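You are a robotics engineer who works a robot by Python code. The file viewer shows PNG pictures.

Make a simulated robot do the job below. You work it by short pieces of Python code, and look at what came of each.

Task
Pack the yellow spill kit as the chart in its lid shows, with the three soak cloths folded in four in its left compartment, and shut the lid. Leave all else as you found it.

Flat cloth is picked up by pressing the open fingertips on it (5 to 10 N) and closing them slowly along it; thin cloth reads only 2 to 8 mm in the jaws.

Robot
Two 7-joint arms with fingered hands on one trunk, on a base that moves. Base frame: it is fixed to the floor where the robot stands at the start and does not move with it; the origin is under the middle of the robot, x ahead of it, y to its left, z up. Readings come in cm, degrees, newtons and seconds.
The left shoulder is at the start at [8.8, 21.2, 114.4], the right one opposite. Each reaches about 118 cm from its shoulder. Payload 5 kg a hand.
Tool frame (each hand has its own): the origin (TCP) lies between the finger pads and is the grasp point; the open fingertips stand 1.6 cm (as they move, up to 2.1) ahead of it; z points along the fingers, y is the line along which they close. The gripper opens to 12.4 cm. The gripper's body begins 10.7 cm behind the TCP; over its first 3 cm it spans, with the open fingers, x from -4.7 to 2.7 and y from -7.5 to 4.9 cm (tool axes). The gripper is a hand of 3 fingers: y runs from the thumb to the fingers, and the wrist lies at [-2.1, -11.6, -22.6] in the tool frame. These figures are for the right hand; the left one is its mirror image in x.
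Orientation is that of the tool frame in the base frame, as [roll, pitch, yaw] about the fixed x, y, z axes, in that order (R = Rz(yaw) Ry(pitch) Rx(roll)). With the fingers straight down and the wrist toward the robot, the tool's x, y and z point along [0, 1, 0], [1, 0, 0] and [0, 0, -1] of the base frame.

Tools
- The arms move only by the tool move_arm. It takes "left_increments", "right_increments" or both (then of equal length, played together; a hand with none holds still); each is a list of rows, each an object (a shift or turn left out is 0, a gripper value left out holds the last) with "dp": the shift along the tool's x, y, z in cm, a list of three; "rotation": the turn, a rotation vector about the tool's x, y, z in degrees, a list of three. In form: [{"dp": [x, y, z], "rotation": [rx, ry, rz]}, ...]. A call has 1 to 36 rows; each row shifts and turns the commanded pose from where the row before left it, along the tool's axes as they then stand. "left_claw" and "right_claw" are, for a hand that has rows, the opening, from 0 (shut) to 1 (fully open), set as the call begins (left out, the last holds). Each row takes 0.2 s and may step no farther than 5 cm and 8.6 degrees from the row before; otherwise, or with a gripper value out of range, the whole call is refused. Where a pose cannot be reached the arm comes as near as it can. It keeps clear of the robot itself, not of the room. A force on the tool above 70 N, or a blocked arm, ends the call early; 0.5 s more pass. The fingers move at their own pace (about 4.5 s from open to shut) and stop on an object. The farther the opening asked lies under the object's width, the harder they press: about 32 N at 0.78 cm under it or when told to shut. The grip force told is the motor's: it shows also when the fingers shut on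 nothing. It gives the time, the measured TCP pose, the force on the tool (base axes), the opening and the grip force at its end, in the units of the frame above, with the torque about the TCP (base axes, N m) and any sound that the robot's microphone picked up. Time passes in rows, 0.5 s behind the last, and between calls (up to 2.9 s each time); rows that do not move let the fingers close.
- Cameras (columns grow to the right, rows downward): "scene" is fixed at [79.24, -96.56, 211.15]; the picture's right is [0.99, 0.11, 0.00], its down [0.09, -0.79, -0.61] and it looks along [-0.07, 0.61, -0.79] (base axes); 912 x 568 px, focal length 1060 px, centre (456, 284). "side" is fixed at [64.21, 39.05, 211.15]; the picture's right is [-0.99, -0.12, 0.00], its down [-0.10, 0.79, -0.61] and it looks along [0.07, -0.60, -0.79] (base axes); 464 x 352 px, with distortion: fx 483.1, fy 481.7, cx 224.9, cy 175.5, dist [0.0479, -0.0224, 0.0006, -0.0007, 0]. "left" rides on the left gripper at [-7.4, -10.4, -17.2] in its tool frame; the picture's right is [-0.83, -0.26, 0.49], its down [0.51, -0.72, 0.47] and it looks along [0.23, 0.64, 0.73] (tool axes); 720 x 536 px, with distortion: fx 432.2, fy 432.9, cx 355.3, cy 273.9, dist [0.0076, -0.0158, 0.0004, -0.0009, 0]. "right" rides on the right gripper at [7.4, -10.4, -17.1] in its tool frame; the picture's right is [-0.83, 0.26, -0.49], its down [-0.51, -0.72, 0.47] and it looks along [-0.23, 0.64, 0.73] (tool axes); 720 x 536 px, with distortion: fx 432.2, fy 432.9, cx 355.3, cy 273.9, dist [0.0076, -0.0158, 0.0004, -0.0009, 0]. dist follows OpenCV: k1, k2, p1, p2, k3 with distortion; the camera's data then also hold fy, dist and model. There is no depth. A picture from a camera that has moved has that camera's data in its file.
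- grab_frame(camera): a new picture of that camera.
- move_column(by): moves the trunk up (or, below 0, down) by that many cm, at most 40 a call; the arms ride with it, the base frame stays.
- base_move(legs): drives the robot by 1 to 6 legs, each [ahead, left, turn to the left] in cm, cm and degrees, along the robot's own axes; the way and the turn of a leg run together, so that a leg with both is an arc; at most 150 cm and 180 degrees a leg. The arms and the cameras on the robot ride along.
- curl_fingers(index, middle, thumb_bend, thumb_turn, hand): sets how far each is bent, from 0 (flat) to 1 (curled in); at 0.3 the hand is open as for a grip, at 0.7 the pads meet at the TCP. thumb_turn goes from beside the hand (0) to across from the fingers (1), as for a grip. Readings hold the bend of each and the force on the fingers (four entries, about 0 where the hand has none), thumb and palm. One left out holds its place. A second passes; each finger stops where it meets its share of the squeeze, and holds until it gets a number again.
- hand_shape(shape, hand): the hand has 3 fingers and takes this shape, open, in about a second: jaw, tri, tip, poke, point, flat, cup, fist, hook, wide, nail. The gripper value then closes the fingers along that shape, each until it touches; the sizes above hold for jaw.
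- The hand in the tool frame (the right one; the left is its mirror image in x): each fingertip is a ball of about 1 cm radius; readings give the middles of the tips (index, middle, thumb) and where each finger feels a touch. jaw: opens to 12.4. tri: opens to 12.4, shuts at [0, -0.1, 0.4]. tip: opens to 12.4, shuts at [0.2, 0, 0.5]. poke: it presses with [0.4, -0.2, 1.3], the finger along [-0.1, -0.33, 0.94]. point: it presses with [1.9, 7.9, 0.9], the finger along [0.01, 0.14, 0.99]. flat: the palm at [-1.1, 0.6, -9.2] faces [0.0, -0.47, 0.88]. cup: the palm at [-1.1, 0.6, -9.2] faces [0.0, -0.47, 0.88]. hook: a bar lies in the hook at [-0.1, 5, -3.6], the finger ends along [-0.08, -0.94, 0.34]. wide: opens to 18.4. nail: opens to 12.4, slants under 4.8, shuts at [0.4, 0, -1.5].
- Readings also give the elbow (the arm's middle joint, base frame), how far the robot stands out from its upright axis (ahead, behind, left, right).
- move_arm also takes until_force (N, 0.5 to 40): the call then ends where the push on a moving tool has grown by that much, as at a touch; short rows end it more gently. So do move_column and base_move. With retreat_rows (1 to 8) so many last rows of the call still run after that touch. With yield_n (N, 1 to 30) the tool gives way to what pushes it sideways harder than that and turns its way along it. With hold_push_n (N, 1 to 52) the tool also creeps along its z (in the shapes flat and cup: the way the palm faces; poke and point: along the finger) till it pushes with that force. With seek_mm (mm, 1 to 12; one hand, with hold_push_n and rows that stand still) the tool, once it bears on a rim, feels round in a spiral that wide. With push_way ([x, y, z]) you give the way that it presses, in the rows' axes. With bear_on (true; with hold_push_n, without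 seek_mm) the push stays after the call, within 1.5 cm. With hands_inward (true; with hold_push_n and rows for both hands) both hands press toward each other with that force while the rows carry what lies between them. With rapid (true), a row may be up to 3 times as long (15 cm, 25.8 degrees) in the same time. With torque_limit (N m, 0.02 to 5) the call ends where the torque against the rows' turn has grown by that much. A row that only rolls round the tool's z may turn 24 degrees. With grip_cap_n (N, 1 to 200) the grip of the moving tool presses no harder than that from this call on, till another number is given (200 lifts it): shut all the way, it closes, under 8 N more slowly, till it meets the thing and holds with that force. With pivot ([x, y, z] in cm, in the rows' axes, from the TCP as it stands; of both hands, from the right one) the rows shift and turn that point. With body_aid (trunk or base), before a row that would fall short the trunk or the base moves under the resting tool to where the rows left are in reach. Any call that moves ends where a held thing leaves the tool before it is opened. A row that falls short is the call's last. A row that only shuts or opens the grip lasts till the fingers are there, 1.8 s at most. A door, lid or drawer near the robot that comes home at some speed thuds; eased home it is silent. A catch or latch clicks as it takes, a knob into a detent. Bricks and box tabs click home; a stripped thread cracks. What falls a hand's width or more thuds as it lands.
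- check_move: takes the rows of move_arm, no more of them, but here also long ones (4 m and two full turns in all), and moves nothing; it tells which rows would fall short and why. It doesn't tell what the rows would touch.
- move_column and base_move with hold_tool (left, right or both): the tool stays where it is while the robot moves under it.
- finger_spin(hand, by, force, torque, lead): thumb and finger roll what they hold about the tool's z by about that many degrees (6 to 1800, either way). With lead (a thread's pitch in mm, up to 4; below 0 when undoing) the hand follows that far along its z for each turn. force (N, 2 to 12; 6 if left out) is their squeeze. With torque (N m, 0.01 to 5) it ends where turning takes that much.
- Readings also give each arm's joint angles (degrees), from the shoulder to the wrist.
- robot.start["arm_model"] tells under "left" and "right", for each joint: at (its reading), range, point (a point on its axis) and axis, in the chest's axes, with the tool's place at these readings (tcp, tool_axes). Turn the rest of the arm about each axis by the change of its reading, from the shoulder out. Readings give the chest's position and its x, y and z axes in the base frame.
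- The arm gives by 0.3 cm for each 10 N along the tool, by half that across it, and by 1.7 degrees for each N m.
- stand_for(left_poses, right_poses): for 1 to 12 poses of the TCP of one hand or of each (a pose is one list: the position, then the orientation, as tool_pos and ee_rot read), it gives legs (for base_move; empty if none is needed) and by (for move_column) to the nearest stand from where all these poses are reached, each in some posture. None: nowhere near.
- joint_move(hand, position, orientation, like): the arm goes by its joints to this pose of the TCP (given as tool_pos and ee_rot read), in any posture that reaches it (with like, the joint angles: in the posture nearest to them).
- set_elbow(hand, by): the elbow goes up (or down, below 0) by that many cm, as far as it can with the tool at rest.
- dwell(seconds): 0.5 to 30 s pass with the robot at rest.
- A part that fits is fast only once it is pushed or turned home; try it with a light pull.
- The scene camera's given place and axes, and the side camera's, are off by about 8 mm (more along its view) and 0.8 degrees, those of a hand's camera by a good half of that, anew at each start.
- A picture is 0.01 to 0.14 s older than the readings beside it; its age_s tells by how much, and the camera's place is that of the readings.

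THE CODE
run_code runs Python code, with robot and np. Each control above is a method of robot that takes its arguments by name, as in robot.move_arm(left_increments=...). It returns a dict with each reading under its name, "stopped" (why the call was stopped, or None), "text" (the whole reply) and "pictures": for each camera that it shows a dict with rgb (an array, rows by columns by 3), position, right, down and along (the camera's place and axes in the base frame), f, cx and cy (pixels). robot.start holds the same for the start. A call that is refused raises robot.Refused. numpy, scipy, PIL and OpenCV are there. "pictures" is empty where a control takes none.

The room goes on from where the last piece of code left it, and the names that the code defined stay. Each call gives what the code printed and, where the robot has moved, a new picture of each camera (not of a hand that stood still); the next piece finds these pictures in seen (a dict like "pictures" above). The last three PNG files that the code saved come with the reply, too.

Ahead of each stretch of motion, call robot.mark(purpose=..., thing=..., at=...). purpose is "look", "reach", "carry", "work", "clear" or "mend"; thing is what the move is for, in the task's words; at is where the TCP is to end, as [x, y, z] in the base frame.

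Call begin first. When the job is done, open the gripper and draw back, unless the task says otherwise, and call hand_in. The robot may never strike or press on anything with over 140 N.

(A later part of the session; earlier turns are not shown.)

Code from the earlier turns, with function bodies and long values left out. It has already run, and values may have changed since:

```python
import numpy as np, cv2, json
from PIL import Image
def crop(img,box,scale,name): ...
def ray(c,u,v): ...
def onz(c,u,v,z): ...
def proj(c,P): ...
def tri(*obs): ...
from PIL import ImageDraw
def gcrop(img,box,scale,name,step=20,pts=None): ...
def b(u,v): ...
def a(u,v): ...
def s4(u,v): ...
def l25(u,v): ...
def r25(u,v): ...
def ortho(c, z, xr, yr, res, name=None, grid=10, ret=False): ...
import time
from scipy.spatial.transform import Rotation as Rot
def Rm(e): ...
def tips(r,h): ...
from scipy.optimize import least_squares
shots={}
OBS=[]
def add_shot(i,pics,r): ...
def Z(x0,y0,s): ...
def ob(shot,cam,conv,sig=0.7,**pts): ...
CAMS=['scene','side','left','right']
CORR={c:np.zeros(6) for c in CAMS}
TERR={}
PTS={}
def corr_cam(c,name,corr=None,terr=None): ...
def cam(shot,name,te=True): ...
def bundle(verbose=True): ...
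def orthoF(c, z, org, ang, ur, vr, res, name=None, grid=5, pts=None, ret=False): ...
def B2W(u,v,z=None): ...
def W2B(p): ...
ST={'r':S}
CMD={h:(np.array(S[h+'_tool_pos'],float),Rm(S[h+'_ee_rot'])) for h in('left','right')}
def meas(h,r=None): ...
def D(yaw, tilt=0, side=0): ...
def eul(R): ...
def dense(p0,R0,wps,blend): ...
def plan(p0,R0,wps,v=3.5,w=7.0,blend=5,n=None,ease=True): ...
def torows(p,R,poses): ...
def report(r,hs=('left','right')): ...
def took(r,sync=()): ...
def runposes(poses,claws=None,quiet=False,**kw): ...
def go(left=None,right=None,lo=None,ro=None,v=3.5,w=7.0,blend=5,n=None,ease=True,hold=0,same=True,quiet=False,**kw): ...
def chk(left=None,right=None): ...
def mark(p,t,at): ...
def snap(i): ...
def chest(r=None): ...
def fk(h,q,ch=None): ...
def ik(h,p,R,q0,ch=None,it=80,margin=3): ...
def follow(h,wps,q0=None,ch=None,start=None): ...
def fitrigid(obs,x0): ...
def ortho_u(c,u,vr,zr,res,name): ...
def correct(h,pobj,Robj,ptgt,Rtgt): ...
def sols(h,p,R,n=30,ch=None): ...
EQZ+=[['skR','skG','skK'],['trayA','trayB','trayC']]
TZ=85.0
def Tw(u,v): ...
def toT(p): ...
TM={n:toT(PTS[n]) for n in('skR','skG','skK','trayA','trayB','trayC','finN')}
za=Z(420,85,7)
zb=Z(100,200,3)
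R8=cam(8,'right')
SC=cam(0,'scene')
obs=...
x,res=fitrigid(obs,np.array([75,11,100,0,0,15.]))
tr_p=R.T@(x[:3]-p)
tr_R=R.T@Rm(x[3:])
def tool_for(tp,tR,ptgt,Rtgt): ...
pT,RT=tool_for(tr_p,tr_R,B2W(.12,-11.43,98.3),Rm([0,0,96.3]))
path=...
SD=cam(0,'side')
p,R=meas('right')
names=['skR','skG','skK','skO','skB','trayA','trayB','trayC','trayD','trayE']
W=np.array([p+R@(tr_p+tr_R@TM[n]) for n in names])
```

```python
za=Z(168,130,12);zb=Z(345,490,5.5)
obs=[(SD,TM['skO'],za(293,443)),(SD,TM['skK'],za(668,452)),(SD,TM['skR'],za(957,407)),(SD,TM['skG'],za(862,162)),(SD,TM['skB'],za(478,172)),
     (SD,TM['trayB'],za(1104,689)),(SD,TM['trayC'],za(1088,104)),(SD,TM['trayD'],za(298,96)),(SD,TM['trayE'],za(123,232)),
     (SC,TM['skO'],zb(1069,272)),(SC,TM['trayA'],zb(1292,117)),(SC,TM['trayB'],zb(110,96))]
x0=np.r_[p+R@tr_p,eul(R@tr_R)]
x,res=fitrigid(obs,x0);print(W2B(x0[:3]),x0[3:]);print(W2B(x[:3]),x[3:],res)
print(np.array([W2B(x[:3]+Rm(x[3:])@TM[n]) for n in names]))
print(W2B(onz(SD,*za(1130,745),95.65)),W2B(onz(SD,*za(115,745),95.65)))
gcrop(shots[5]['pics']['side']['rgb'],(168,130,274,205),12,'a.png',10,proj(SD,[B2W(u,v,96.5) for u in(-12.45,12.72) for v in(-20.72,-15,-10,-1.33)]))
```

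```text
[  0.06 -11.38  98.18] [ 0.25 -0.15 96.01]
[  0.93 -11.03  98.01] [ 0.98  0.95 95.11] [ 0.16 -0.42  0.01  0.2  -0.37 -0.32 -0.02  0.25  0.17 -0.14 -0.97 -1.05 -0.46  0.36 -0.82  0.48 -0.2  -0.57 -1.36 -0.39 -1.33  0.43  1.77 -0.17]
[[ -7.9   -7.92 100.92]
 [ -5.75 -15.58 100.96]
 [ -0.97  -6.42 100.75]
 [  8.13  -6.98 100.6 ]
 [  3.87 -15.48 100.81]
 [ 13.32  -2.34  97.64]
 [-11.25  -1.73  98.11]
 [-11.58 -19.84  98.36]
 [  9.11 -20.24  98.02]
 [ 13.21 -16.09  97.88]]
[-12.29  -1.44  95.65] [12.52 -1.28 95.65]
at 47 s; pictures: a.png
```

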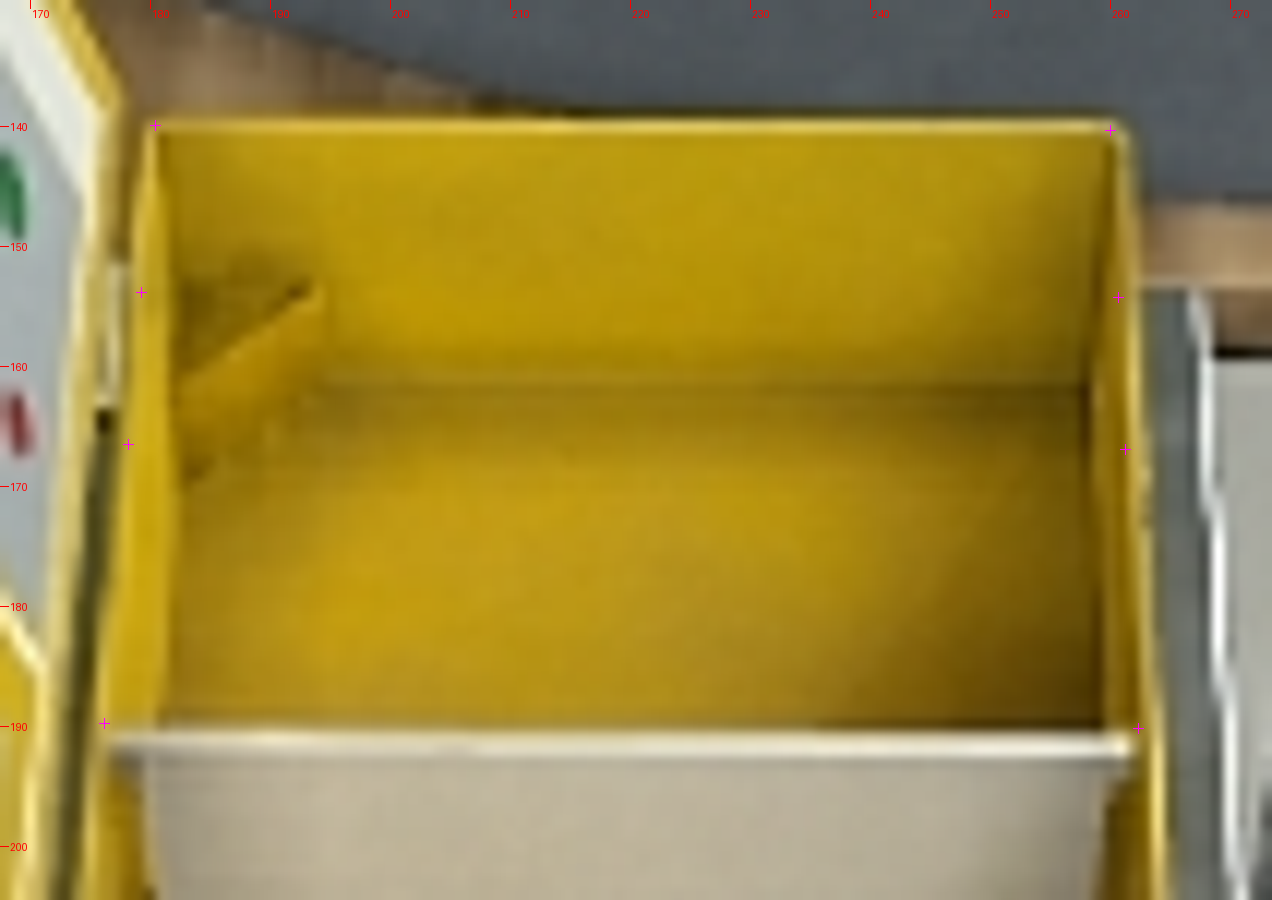

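```python
p1,R1=correct('right',x[:3],Rm(x[3:]),B2W(.12,-11.43,97.4),Rm([0,0,96.3]))
r=go(right=[(p1,R1)],v=.45,w=1)
```

```text
right pos [ 74.45 -52.5  104.03] rot [ 176.9    1.7 -175.7] F [-0.3  0.  -3.5] T [ 0.01  0.03 -0.02] open 0.03 grip 32.1 elb [ 36. -60. 110.] q [ 108.   58.  -46.   64.  111. -110.  -80.]
  | right joints allow a turn about the tool's z of: [260.0, -80.0]
at 48 s; pictures: scene, right, side
```

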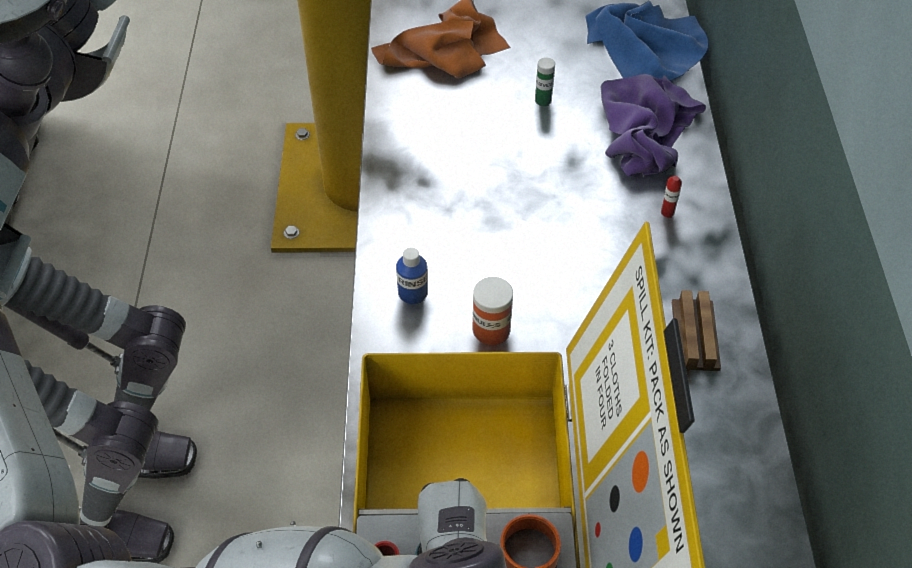

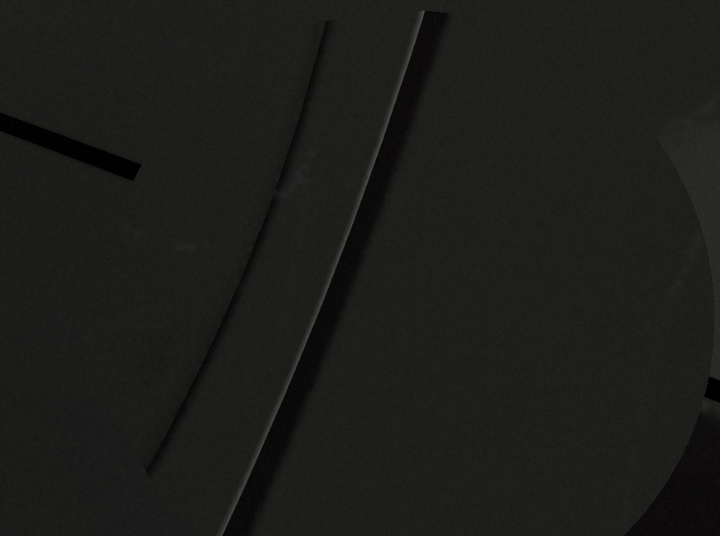

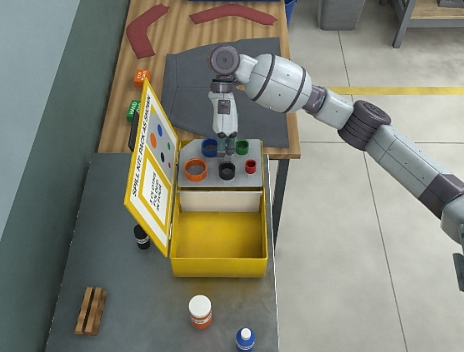

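```python
snap(10)
W=np.array([B2W(.12,-11.43,97.4)+Rm([0,0,96.3])@TM[n] for n in names])
gcrop(seen['side']['rgb'],(168,130,274,205),12,'a.png',10,proj(SD,W))
gcrop(seen['scene']['rgb'],(345,490,595,568),5.5,'b.png',10,proj(SC,W))
```

```text
at 48 s; pictures: a.png, b.png
```

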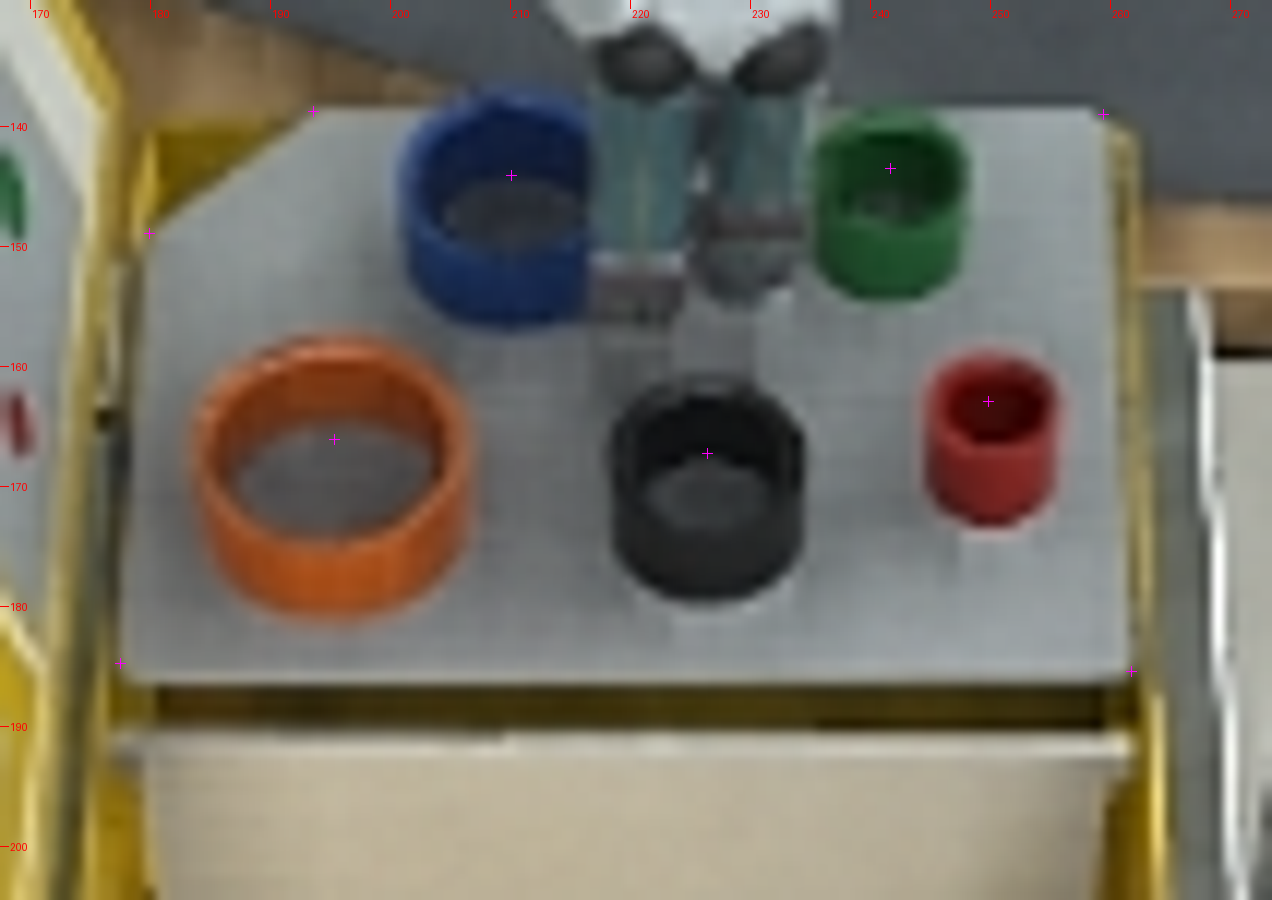

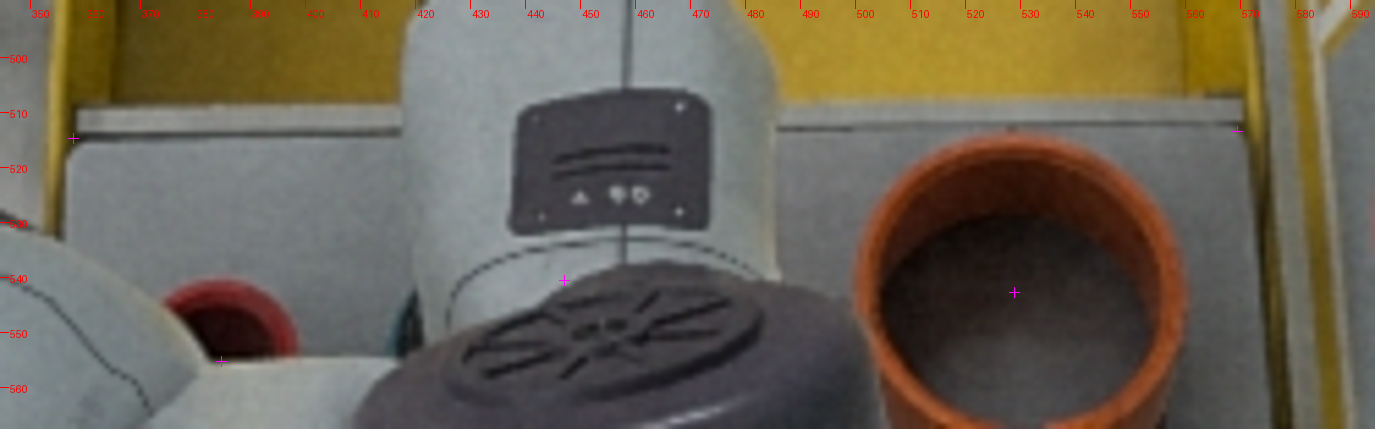

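```python
r=go(right=[(p1+[-.04,0,-12.2],)],v=.45,ease=False,until_force=5)
```

```text
STOPPED: stopped in row 28 (right hand): the force on the tool changed by as much as was asked; the commanded pose now lies on the row's line, as far along as the tool got
right pos [ 74.62 -52.5   92.96] rot [ 176.9    1.6 -175.7] F [-0.1 -0.2 -2.4] T [ 0.04  0.03 -0.05] open 0.03 grip 32.4 elb [ 34. -61. 106.] q [  99.   60.  -48.   66.  111. -102.  -86.]
  | right joints allow a turn about the tool's z of: [250.0, -80.0] | stopped in row 28 (right hand): the force on the tool changed by as much as was asked; the commanded pose now lies on the row's line, as far along as the tool got
  off target right [0.2  0.07 0.99]
at 54 s; pictures: scene, right, side
```

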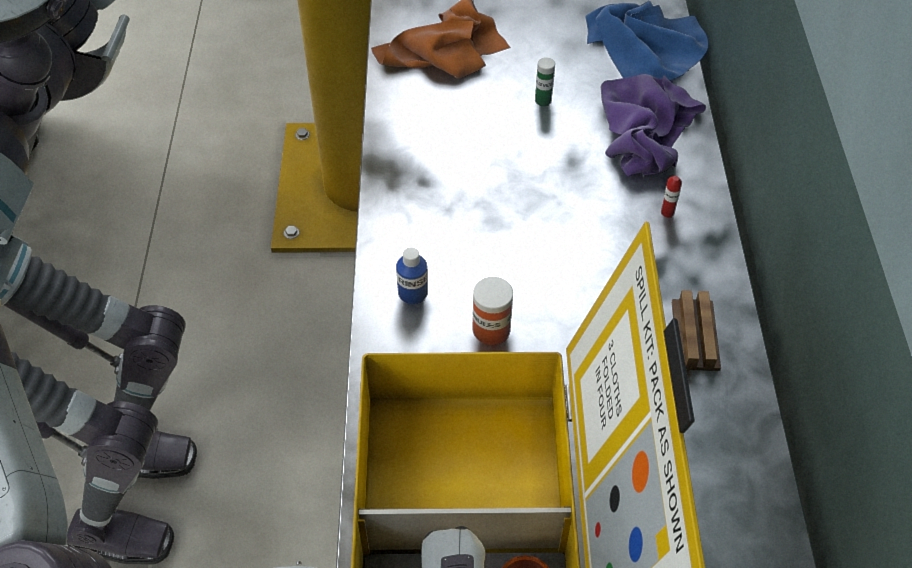

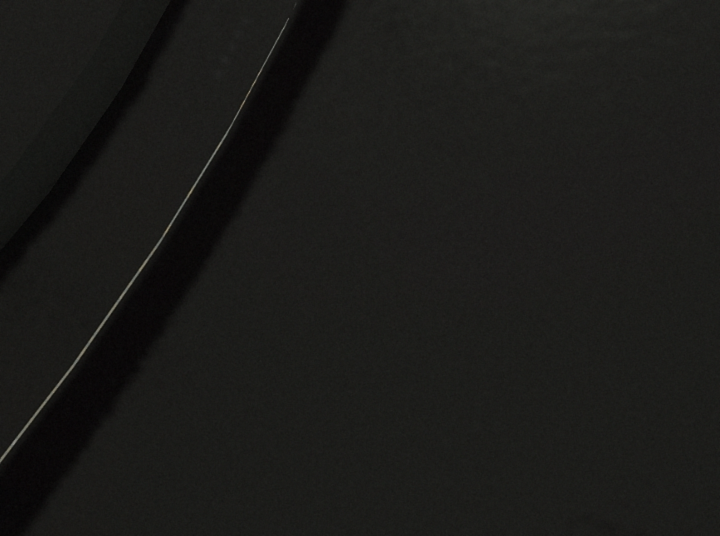

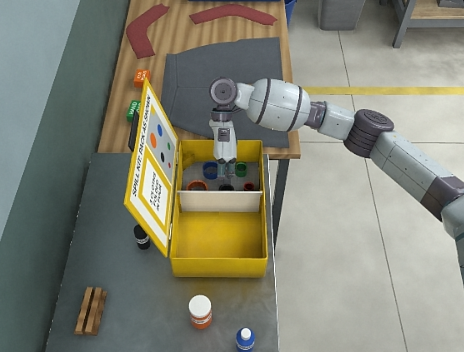

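```python
def grasp_pos(h,c,R,z):
    s=1 if h=='right' else -1
    p=np.array([c[0],c[1],z],float); o=R@np.array([0.3*s,0.15,0]); p[:2]+=o[:2]; return p
mark('clear','tray',(74.6,-52.5,103))
r=go(right=[],n=2,ro=2.8,quiet=True)
Rg=D(135);pg=grasp_pos('right',PTS['orTop'],Rg,92.9)
mark('reach','orange jar',pg)
r=go(right=[((74.6,-52.5,99),)],v=2.2,ease=False,quiet=True)
r=go(right=[((74.6,-50,104),),((75.5,-16,104),Rg),(pg+[0,0,5.5],Rg)],ro=7.8,v=3.8,blend=4)
```

```text
right pos [76.09 -7.67 98.34] rot [-180.     0.2  135. ] F [-0.2 -0.3 -0.2] T [ 0.07 -0.03  0.01] open 7.5 grip 0.0 elb [ 45. -51. 105.] q [106.  42. -60. 106.  74. -75.  14.]
  | right joints allow a turn about the tool's z of: [160.0, -180.0]
at 60 s; pictures: scene, right, side
```

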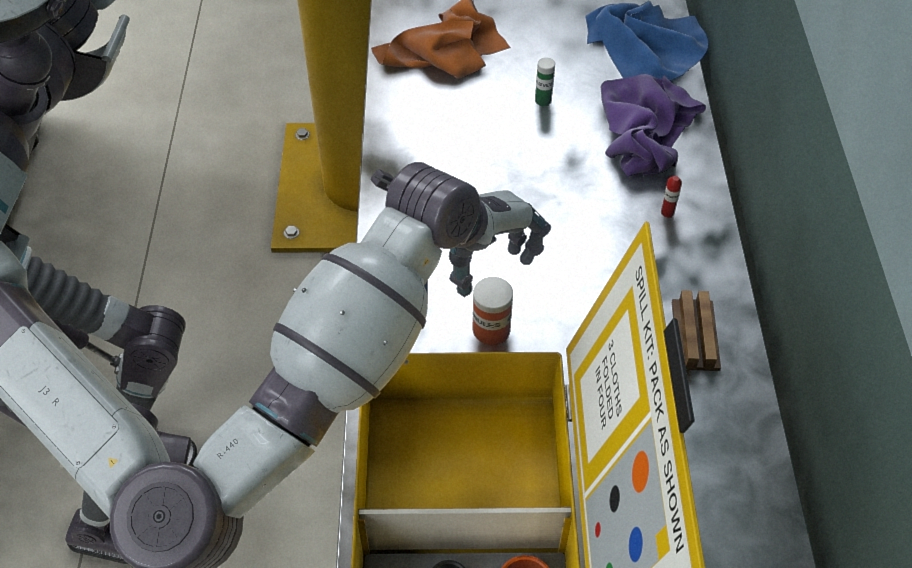

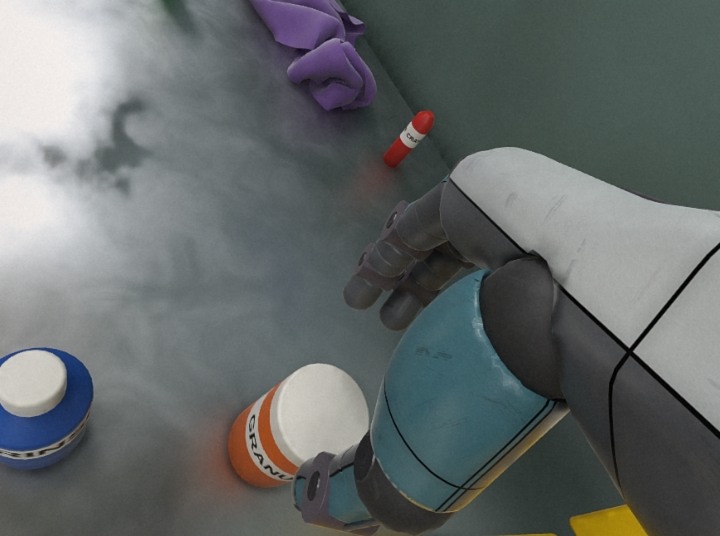

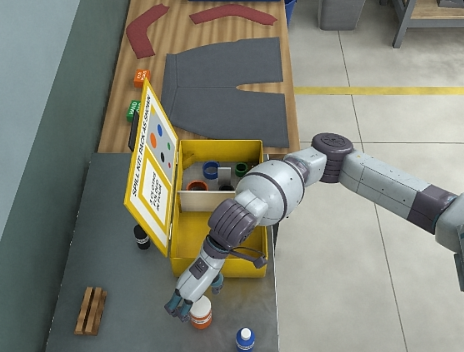

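```python
snap(11)
def circ(c,r,R=np.eye(3),n=48):
    t=np.linspace(0,2*np.pi,n);return np.array(c)+np.stack([r*np.cos(t),r*np.sin(t),0*t],1)@R.T
def over(c,box,scale,name,curves=(),pts=None,step=20,gain=1):
    img=np.clip(c['rgb'].astype(float)*gain,0,255).astype(np.uint8)
    gcrop(img,box,scale,name,step,None if pts is None else proj(c,pts))
    I=Image.open(name);d=ImageDraw.Draw(I)
    for cv in curves:
        uv=(proj(c,cv)-np.array(box[:2])+.5)*scale
        d.line([tuple(x) for x in uv],fill=(0,255,255),width=1)
    I.save(name)
R11=cam(11,'right')
over(R11,(0,320,400,536),3.2,'a.png',[circ(PTS['orTop'],2.7),circ([*PTS['orTop'][:2],TZ],2.55),circ(PTS['blueTop'],1.05),circ([*PTS['blueTop'][:2],TZ],2.2)])
SK={k:B2W(.12,-11.43,86.1)+Rm([0,0,96.3])@TM['sk'+k] for k in 'RGKOB'};SR=dict(R=1.68,G=2.0,K=2.35,O=3.35,B=2.8)
over(cam(11,'side'),(168,130,274,205),12,'b.png',[circ(SK[k],SR[k]) for k in SK],gain=1.8,step=10)
over(cam(11,'scene'),(380,530,600,568),6,'c.png',[circ(SK[k],SR[k]) for k in SK],gain=1.8,step=10)
```

```text
at 60 s; pictures: a.png, b.png, c.png
```

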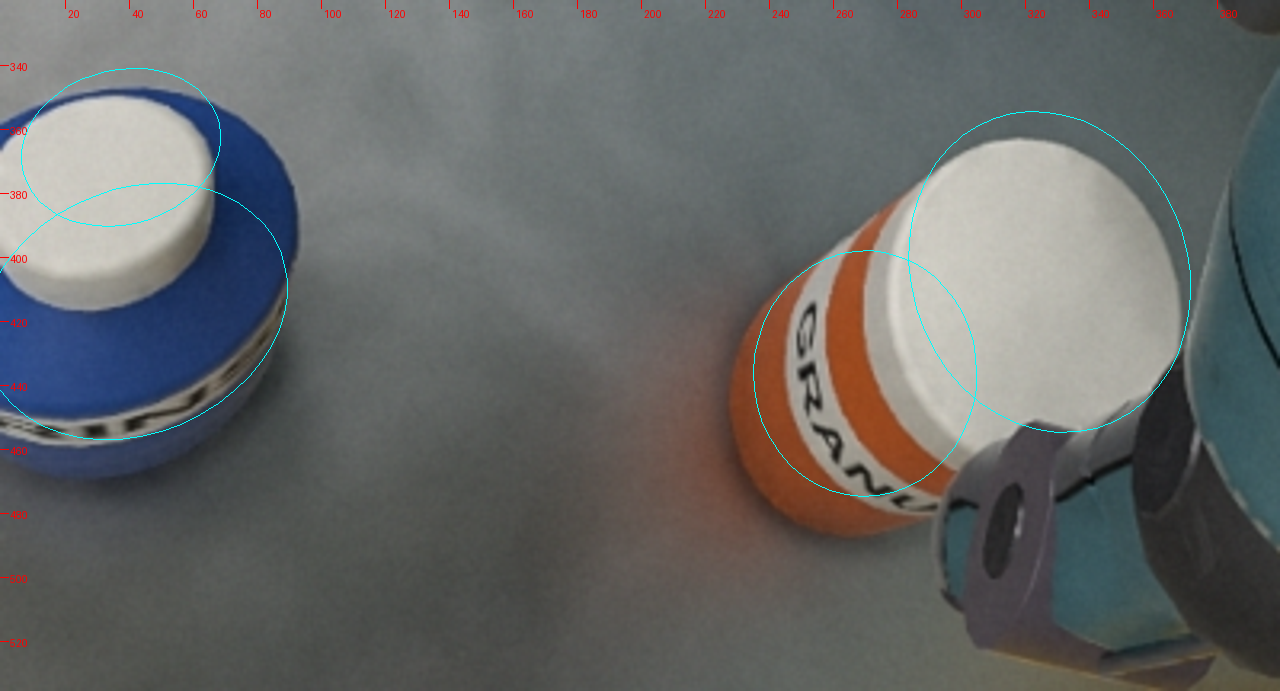

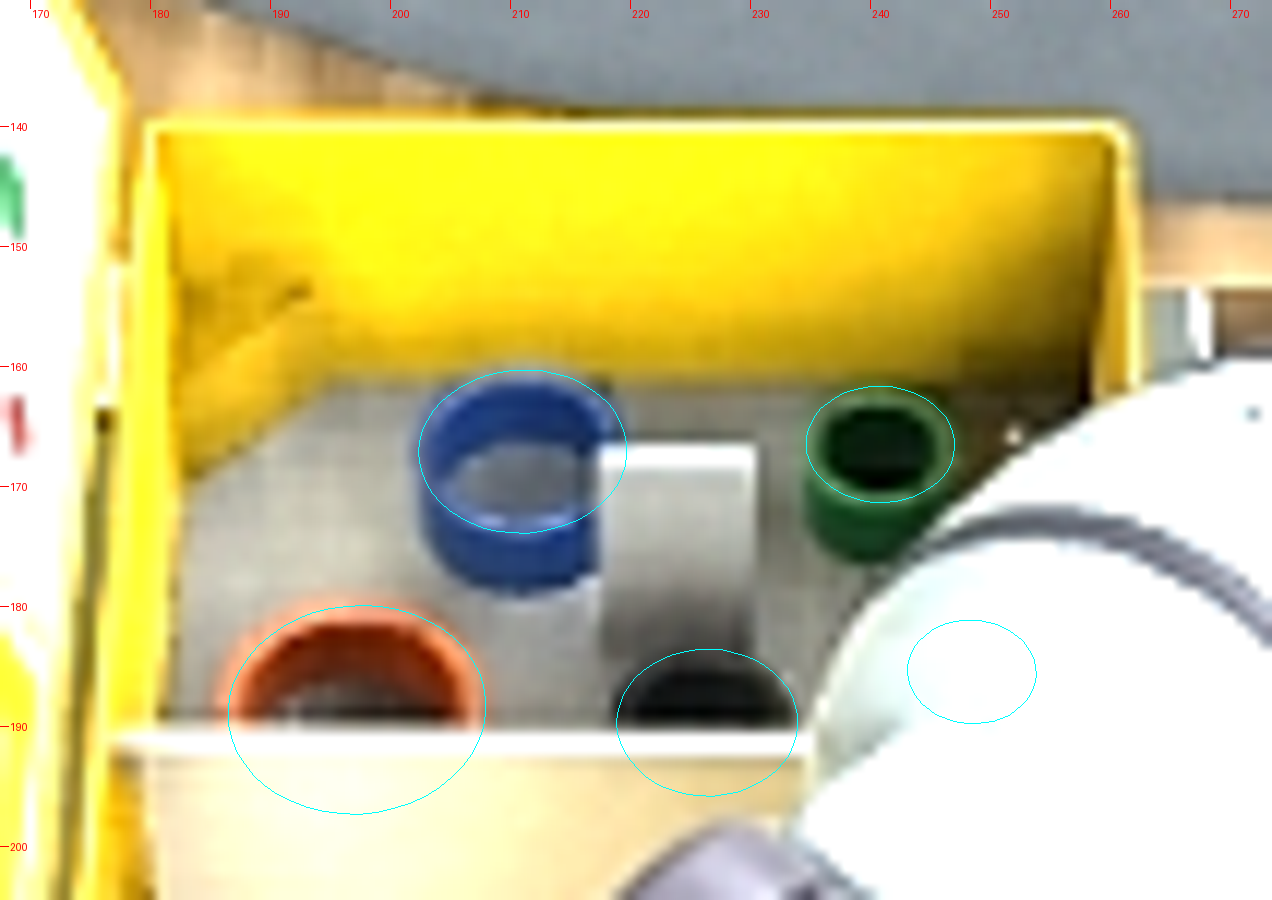

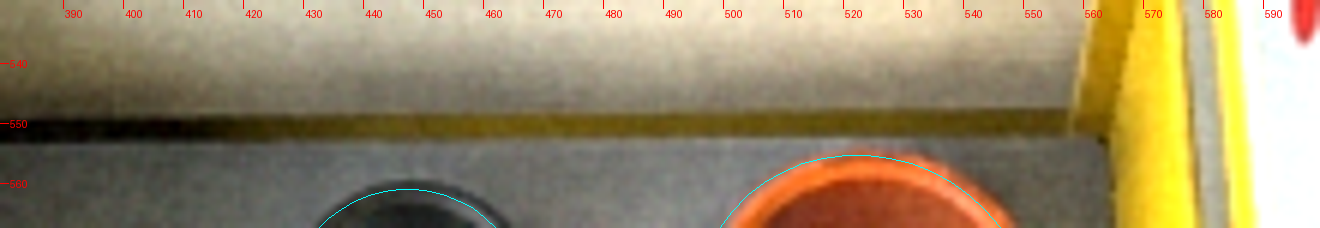

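```python
def tipcrop(s,cn,h,half=28,scale=9):
    c=cam(s,cn);uv=proj(c,tips(shots[s]['r'],h));m=uv.mean(0).astype(int)
    hw=int(max(half,np.ptp(uv[:,0])/2+14,np.ptp(uv[:,1])/2+14))
    box=(max(m[0]-hw,0),max(m[1]-hw,0),m[0]+hw,m[1]+hw);sc_=round(620/(2*hw),1)
    gcrop(np.clip(c['rgb']*1.5,0,255).astype(np.uint8),box,sc_,'t.png',10,uv);print(s,cn,box,sc_,uv.ravel())
    return Image.open('t.png').copy()
def sheet(ims,name,cols=2):
    w=max(i.width for i in ims);h=max(i.height for i in ims)
    I=Image.new('RGB',(w*cols,h*((len(ims)+cols-1)//cols)))
    for k,i in enumerate(ims): I.paste(i,(w*(k%cols),h*(k//cols)))
    I.save(name);print('cell',w,h)
sheet([tipcrop(11,'scene','right'),tipcrop(6,'scene','right'),tipcrop(11,'side','right'),tipcrop(8,'scene','right')],'a.png')
ims=[]
for s,n in((7,'grTop'),(8,'grTop'),(8,'redTop'),(11,'redTop')):
    c=cam(s,'right');uv=proj(c,PTS[n]);m=uv[0].astype(int);box=(max(m[0]-50,0),m[1]-50,max(m[0]-50,0)+100,m[1]+50)
    gcrop(c['rgb'],box,6,'t.png',10,uv);ims.append(Image.open('t.png').copy());print(s,n,box)
sheet(ims,'b.png')
```

```text
11 scene (np.int64(454), np.int64(222), np.int64(544), np.int64(312)) 6.9 [512.96 251.44 524.76 261.67 461.92 289.66]
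6 scene (np.int64(474), np.int64(68), np.int64(542), np.int64(136)) 9.1 [521.49  98.66 522.28 108.7  482.03 100.83]
11 side (np.int64(162), np.int64(270), np.int64(226), np.int64(334)) 9.7 [186.03 313.74 180.19 306.37 216.27 287.72]
8 scene (np.int64(469), np.int64(96), np.int64(525), np.int64(152)) 11.1 [499.78 119.14 504.89 131.67 487.06 124.17]
cell 621 621
7 grTop (0, np.int64(23), 100, np.int64(123))
8 grTop (0, np.int64(60), 100, np.int64(160))
8 redTop (np.int64(330), np.int64(155), np.int64(430), np.int64(255))
11 redTop (np.int64(380), np.int64(58), np.int64(480), np.int64(158))
cell 600 600
at 60 s; pictures: a.png, t.png, b.png
```

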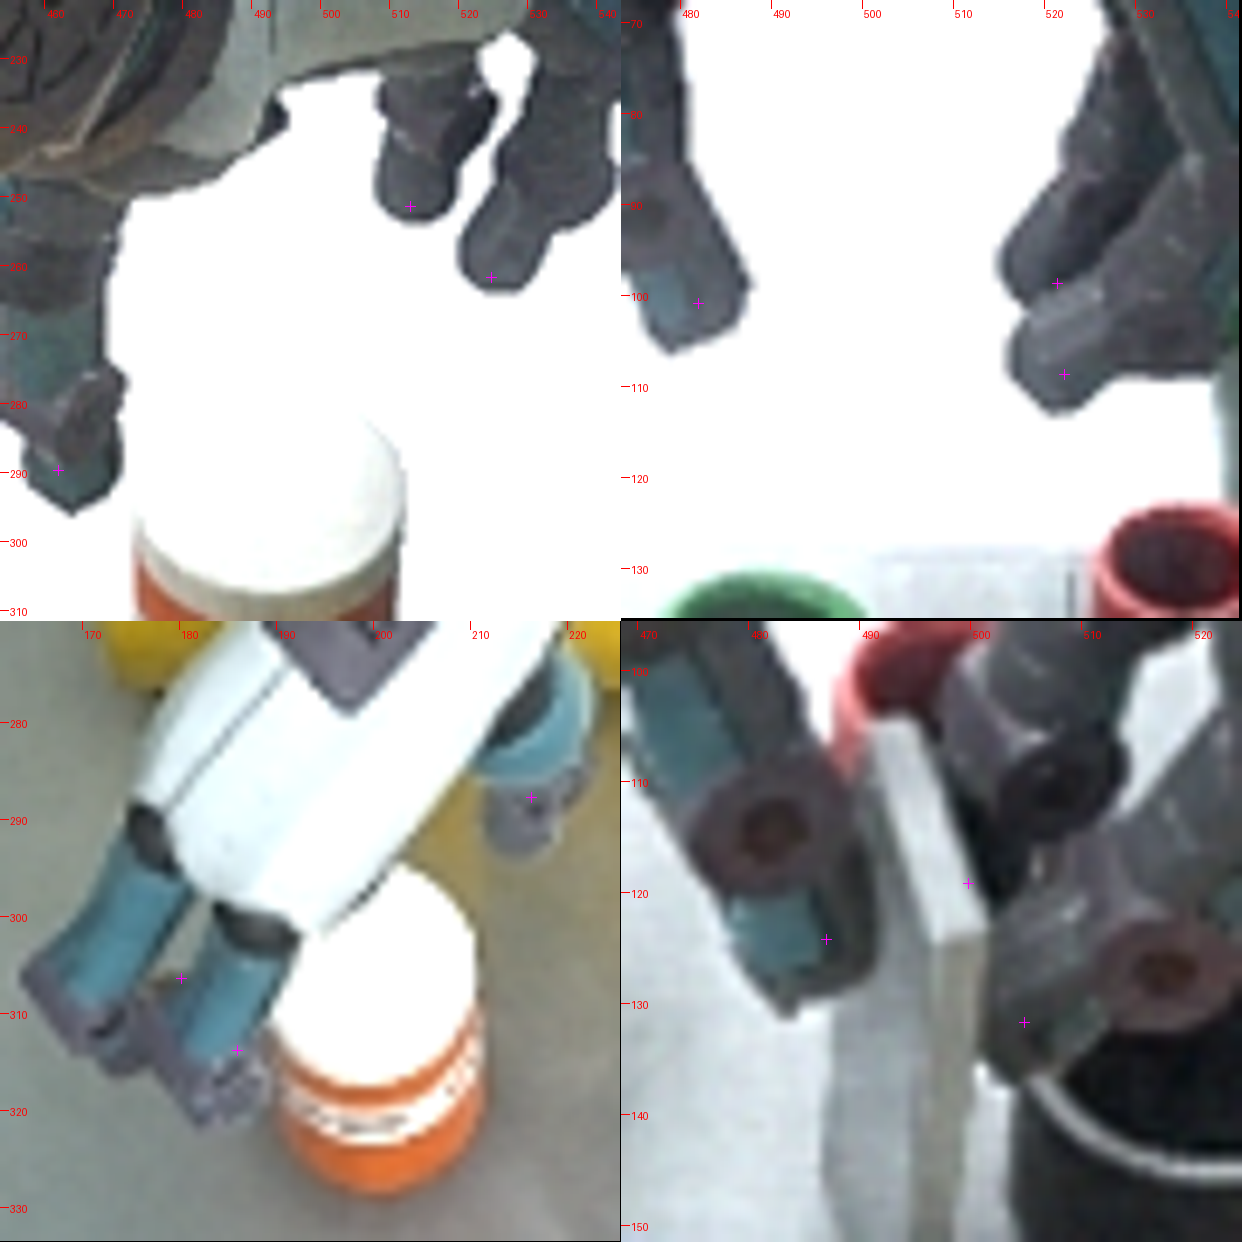

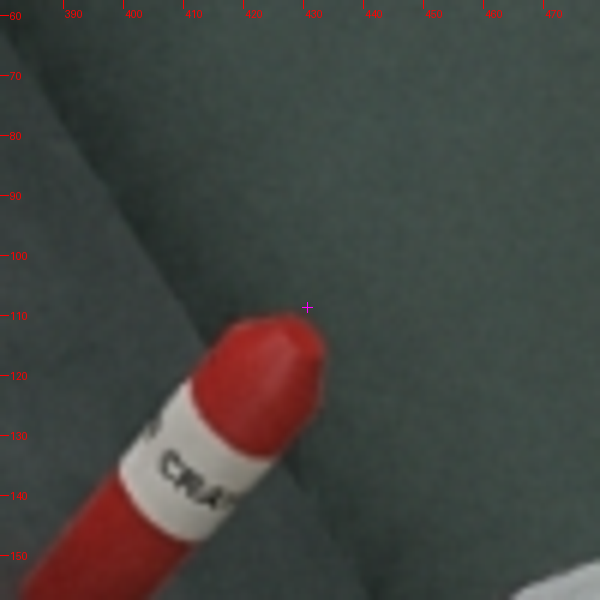

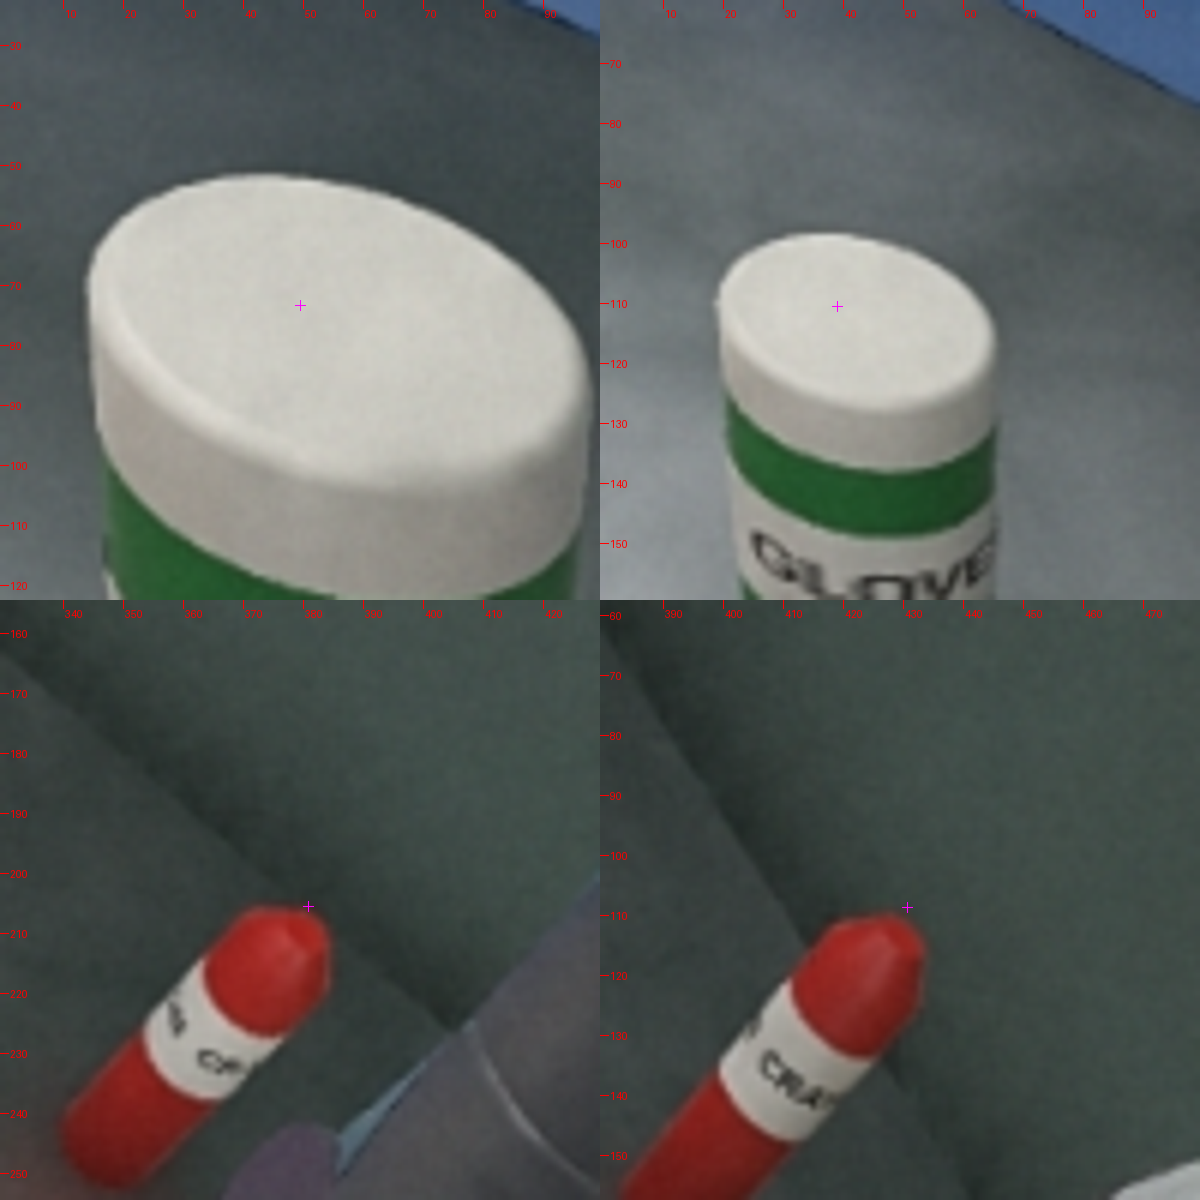

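```python
ob(11,'scene',None,0.9,tip_right_0=(513.8,247.5),tip_right_1=(526.3,258),tip_right_2=(463.7,288))
ob(6,'scene',None,0.9,tip_right_0=(520.8,96),tip_right_1=(521.7,106.5),tip_right_2=(481.3,99))
ob(11,'side',None,0.8,tip_right_2=(215.2,290))
ob(7,'right',Z(0,23,6),1.2,grTop=(336,326))
ob(8,'right',Z(0,60,6),0.8,grTop=(257,321))
ob(8,'right',Z(330,155,6),0.8,redTop=(309,327))
ob(11,'right',Z(380,58,6),0.8,redTop=(305,335))
ob(11,'right',Z(0,320,3.2),1.2,blueTop=(102,188),orTop=(1035,308))
JO={'left':np.zeros(7),'right':np.zeros(7)}
_JC={}
def jac(s,h):
    if (s,h) not in _JC:
        r=shots[s]['r'];_,_,pts,axs=fk(h,r[h+'_joint angles'],chest(r));_JC[(s,h)]=(pts,axs)
    return _JC[(s,h)]
def twist(pts,axs,dq,P):
    w=(axs*dq[:,None]).sum(0); t=(np.cross(axs,np.array(P)-pts)*np.radians(dq)[:,None]).sum(0); return np.r_[w,t]
def terr_at(s,h,P,J=None,T=None):
    e=twist(*jac(s,h),(J or JO)[h],P); t=(T if T is not None else TERR).get((s,h))
    return e if t is None else e+t
def cam(shot,name,C=None,J=None,T=None):
    c=shots[shot]['pics'][name]
    te=terr_at(shot,name,c['position'],J,T) if name in('left','right') else None
    return corr_cam(c,name,(C or CORR)[name],te)
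def true_tips(s,h,J=None,T=None):
    t=tips(shots[s]['r'],h);return t+terr_at(s,h,t.mean(0),J,T)[3:]
def true_pose(s,h):
    p,R=meas(h,shots[s]['r']);e=terr_at(s,h,p);return p+e[3:],Rot.from_rotvec(e[:3],degrees=True).as_matrix()@R
def told_for(h,p,R,q0=None):
    q,e,_=ik(h,np.array(p,float),R,q0 if q0 is not None else ST['r'][h+'_joint angles'],it=200)
    _,_,pts,axs=fk(h,q);e=twist(pts,axs,JO[h],p);return np.array(p)-e[3:],Rot.from_rotvec(-e[:3],degrees=True).as_matrix()@R
def bundle(verbose=True):
    names=sorted({o[2] for o in OBS if not o[2].startswith('tip_')})
    names=[n for n in names if sum(o[2]==n for o in OBS)>=2]
    obs=[o for o in OBS if o[2] in names or o[2].startswith('tip_')]
    tk=sorted({(o[0],o[1]) for o in obs if o[1] in('left','right')}|{(o[0],o[2].split('_')[1]) for o in obs if o[2].startswith('tip_')},key=str)
    X0=[PTS[n] if n in PTS else tri(*[(cam(o[0],o[1]),o[3],o[4]) for o in obs if o[2]==n])[0] for n in names]
    x0=np.concatenate([CORR[c] for c in CAMS]+[JO['left'],JO['right']]+[TERR.get(k,np.zeros(6)) for k in tk]+X0)
    n0=38+6*len(tk); idx={n:i for i,n in enumerate(names)}
    groups={}
    for o in obs: groups.setdefault((o[0],o[1]),[]).append(o)
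    def un(x):
        return {c:x[6*i:6*i+6] for i,c in enumerate(CAMS)},{'left':x[24:31],'right':x[31:38]},{k:x[38+6*i:44+6*i] for i,k in enumerate(tk)},x[n0:].reshape(-1,3)
    def f(x):
        C,J,T,X=un(x);res=[]
        for (s,cn),os_ in groups.items():
            c=cam(s,cn,C,J,T);Pp=[]
            for o in os_:
                if o[2].startswith('tip_'):
                    _,h,j=o[2].split('_');Pp.append(true_tips(s,h,J,T)[int(j)])
                else: Pp.append(X[idx[o[2]]])
            res.append(((proj(c,Pp)-np.array([[o[3],o[4]] for o in os_]))/np.array([[o[5]] for o in os_])).ravel())
        for c in CAMS:
            sg=np.array([.55]*3+[.6,.6,1.0]) if c in('scene','side') else np.array([.35]*3+[.3,.3,.5])
            res.append(C[c]/sg)
        res+= [J['left']/.2,J['right']/.2]
        for k in tk: res.append(T[k]/np.array([.1]*3+[.08]*3))
        for g in EQZ:
            g=[n for n in g if n in idx]
            if len(g)>1:
                z=np.array([X[idx[n]][2] for n in g]);res.append((z-z.mean())/.08)
        return np.concatenate(res)
    sol=least_squares(f,x0,loss='soft_l1',f_scale=2,max_nfev=15)
    C,J,T,X=un(sol.x);CORR.update(C);TERR.update(T);JO.update(J);PTS.update({n:X[i] for n,i in idx.items()})
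    r=f(sol.x);i=0
    if verbose:
        for k,os_ in groups.items():
            e=r[i:i+2*len(os_)].reshape(-1,2);i+=2*len(os_)
            print(k,'rms',np.sqrt((e**2).mean()).round(2),[(o[2],(ee*o[5]).round(1).tolist()) for o,ee in zip(os_,e) if np.abs(ee).max()>2.2])
        print(CORR);print(JO);print(TERR)
t0=time.time();bundle();print(time.time()-t0)
for n in('grTop','redTop','orTop','blueTop','trayB','rimFL','rimFR','rimBL','rimBR','gBLb','gBRb'): print(n,PTS[n],W2B(PTS[n]))
for s in(6,8,9,11): print(s,terr_at(s,'right',shots[s]['r']['right_tool_pos']))
for s in(1,3,5): print(s,terr_at(s,'left',shots[s]['r']['left_tool_pos']))
```

```text
(0, 'scene') rms 0.35 []
(0, 'right') rms 0.3 []
(0, 'side') rms 0.46 []
(0, 'left') rms 0.44 []
(1, 'left') rms 0.15 []
(1, 'scene') rms 0.56 []
(1, 'side') rms 0.45 []
(3, 'left') rms 0.17 []
(3, 'scene') rms 0.25 []
(6, 'right') rms 0.35 []
(5, 'left') rms 0.65 []
(11, 'scene') rms 0.86 []
(6, 'scene') rms 0.26 []
(11, 'side') rms 0.35 []
(7, 'right') rms 0.21 []
(8, 'right') rms 0.42 []
(11, 'right') rms 0.51 []
{'scene': array([ 0.02,  0.84,  0.86,  0.11,  0.45, -0.14]), 'side': array([-0.22,  0.14,  0.38,  0.12, -0.1 ,  0.16]), 'left': array([ 0.53,  0.41,  0.07,  0.1 , -0.38,  0.37]), 'right': array([ 0.01,  0.11, -0.19,  0.3 , -0.34,  0.64])}
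{'left': array([-0.07, -0.09,  0.05,  0.14,  0.01, -0.04, -0.03]), 'right': array([ 0.03, -0.29, -0.07, -0.06, -0.02,  0.04, -0.04])}
{(0, 'left'): array([-0.03, -0.03,  0.  , -0.  , -0.03,  0.03]), (0, 'right'): array([ 0.  ,  0.01, -0.02, -0.02,  0.  , -0.  ]), (1, 'left'): array([ 0.02,  0.  ,  0.01, -0.  ,  0.05, -0.01]), (3, 'left'): array([-0.02,  0.02, -0.  , -0.01, -0.02, -0.  ]), (5, 'left'): array([ 0.01,  0.04, -0.05, -0.02, -0.01, -0.01]), (6, 'right'): array([-0.01,  0.02,  0.02,  0.  , -0.01, -0.02]), (11, 'right'): array([ 0.02, -0.01,  0.01,  0.07,  0.06,  0.01]), (7, 'right'): array([-0.02,  0.01, -0.01, -0.01, -0.03, -0.03]), (8, 'right'): array([ 0.01, -0.02,  0.01, -0.02,  0.  ,  0.04])}
5.958105087280273
grTop [81.76 40.97 93.35] [15.31 80.55 93.35]
redTop [102.47  16.88  93.05] [33.25 54.33 93.05]
orTop [76.31 -8.2  93.76] [ 4.5  32.28 93.76]
blueTop [64.26 -2.44 93.94] [-6.84 39.32 93.94]
trayB [86.69 34.21 85.43] [19.47 73.3  85.43]
rimFL [ 60.46 -21.82  96.46] [-12.75  20.49  96.46]
rimFR [ 64.92 -62.89  96.47] [-12.82 -20.83  96.47]
rimBL [ 85.85 -19.1   96.45] [12.78 20.4  96.45]
rimBR [ 90.18 -60.33  96.44] [ 12.56 -21.05  96.44]
gBLb [ 87.21 -40.43  85.66] [11.8  -0.95 85.66]
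gBRb [ 87.37 -41.65  85.54] [11.82 -2.18 85.54]
6 [-0.06 -0.02  0.3  -0.17  0.31 -0.03]
8 [-0.04 -0.04  0.29 -0.14  0.32  0.01]
9 [ 0.04 -0.    0.25  0.17  0.31 -0.06]
11 [ 0.06 -0.02  0.29  0.05  0.39 -0.  ]
1 [ 0.01  0.08 -0.23 -0.13 -0.23 -0.09]
3 [-0.02  0.09 -0.27 -0.25 -0.18 -0.07]
5 [ 0.08  0.09 -0.3  -0.   -0.24 -0.05]
at 60 s; pictures: none, as the robot has not moved
```

```python
rim=np.array([PTS[n] for n in('rimFL','rimFR','rimBL','rimBR')]);BO=rim[:,:2].mean(0)
d1=rim[0]-rim[1]+rim[2]-rim[3];BA=np.degrees(np.arctan2(-d1[0],d1[1]));print(BO,BA)
SC=cam(0,'scene');SD=cam(0,'side')
za=Z(168,130,12);zb=Z(380,530,6)
SK={k:B2W(.05,-11.25,86.05)+Rm([0,0,90+BA])@TM['sk'+k] for k in 'RGKOB'}
for k,uv in(('B',(523,450)),('G',(878,446))): print(k,W2B(onz(SD,*za(*uv),88.83)),W2B(SK[k]))
print('O side',W2B(onz(SD,*za(352,705),88.83)),'scene top',W2B(onz(SC,*zb(866,150),88.83))-[0,3.35,0],W2B(SK['O']))
print('K scene top',W2B(onz(SC,*zb(410,180),88.83))-[0,2.35,0],W2B(SK['K']))
pg,Rg_=told_for('right',grasp_pos('right',PTS['orTop'],Rg,92.7),Rg);print(pg)
r=go(right=[(pg+[0,0,3],Rg_),(pg,Rg_)],v=1.8,blend=2)
r=go(right=[],n=3,ro=3.5,grip_cap_n=16)
print(r['right_fingertips'],r['right_finger forces'])
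```

```text
[ 75.35 -41.03] 6.097103322303714
B [  3.01 -15.71  88.83] [  3.03 -15.68  88.83]
G [ -6.52 -15.93  88.83] [ -6.58 -15.99  88.81]
O side [ 7.22 -7.21 88.83] scene top [ 7.27 -7.   88.83] [ 7.12 -7.09 88.83]
K scene top [-1.97 -6.54 88.83] [-1.99 -6.72 88.83]
[76.23 -8.22 92.71]
right pos [75.96 -8.21 92.68] rot [179.9   0.3 135. ] F [0.  0.1 0.4] T [-0.05  0.03  0.  ] open 7.5 grip 0.1 elb [ 44. -52. 103.] q [102.  44. -61. 107.  70. -72.  13.]
  | right joints allow a turn about the tool's z of: [170.0, -180.0]
right pos [75.98 -8.22 92.63] rot [-180.     0.2  135. ] F [-0.1 -0.1  0.1] T [ 0.    0.01 -0.01] open 4.68 grip 16.5 elb [ 44. -52. 102.] q [102.  44. -61. 107.  70. -72.  13.]
  | right joints allow a turn about the tool's z of: [170.0, -180.0]
[[0.94, 3.21, 0.53], [-1.41, 3.36, 0.55], [0.05, -3.57, 0.26]] [8.7, 6.0, 0.1, 0.1, 14.2, 0.0]
at 63 s; pictures: scene, right, side
```

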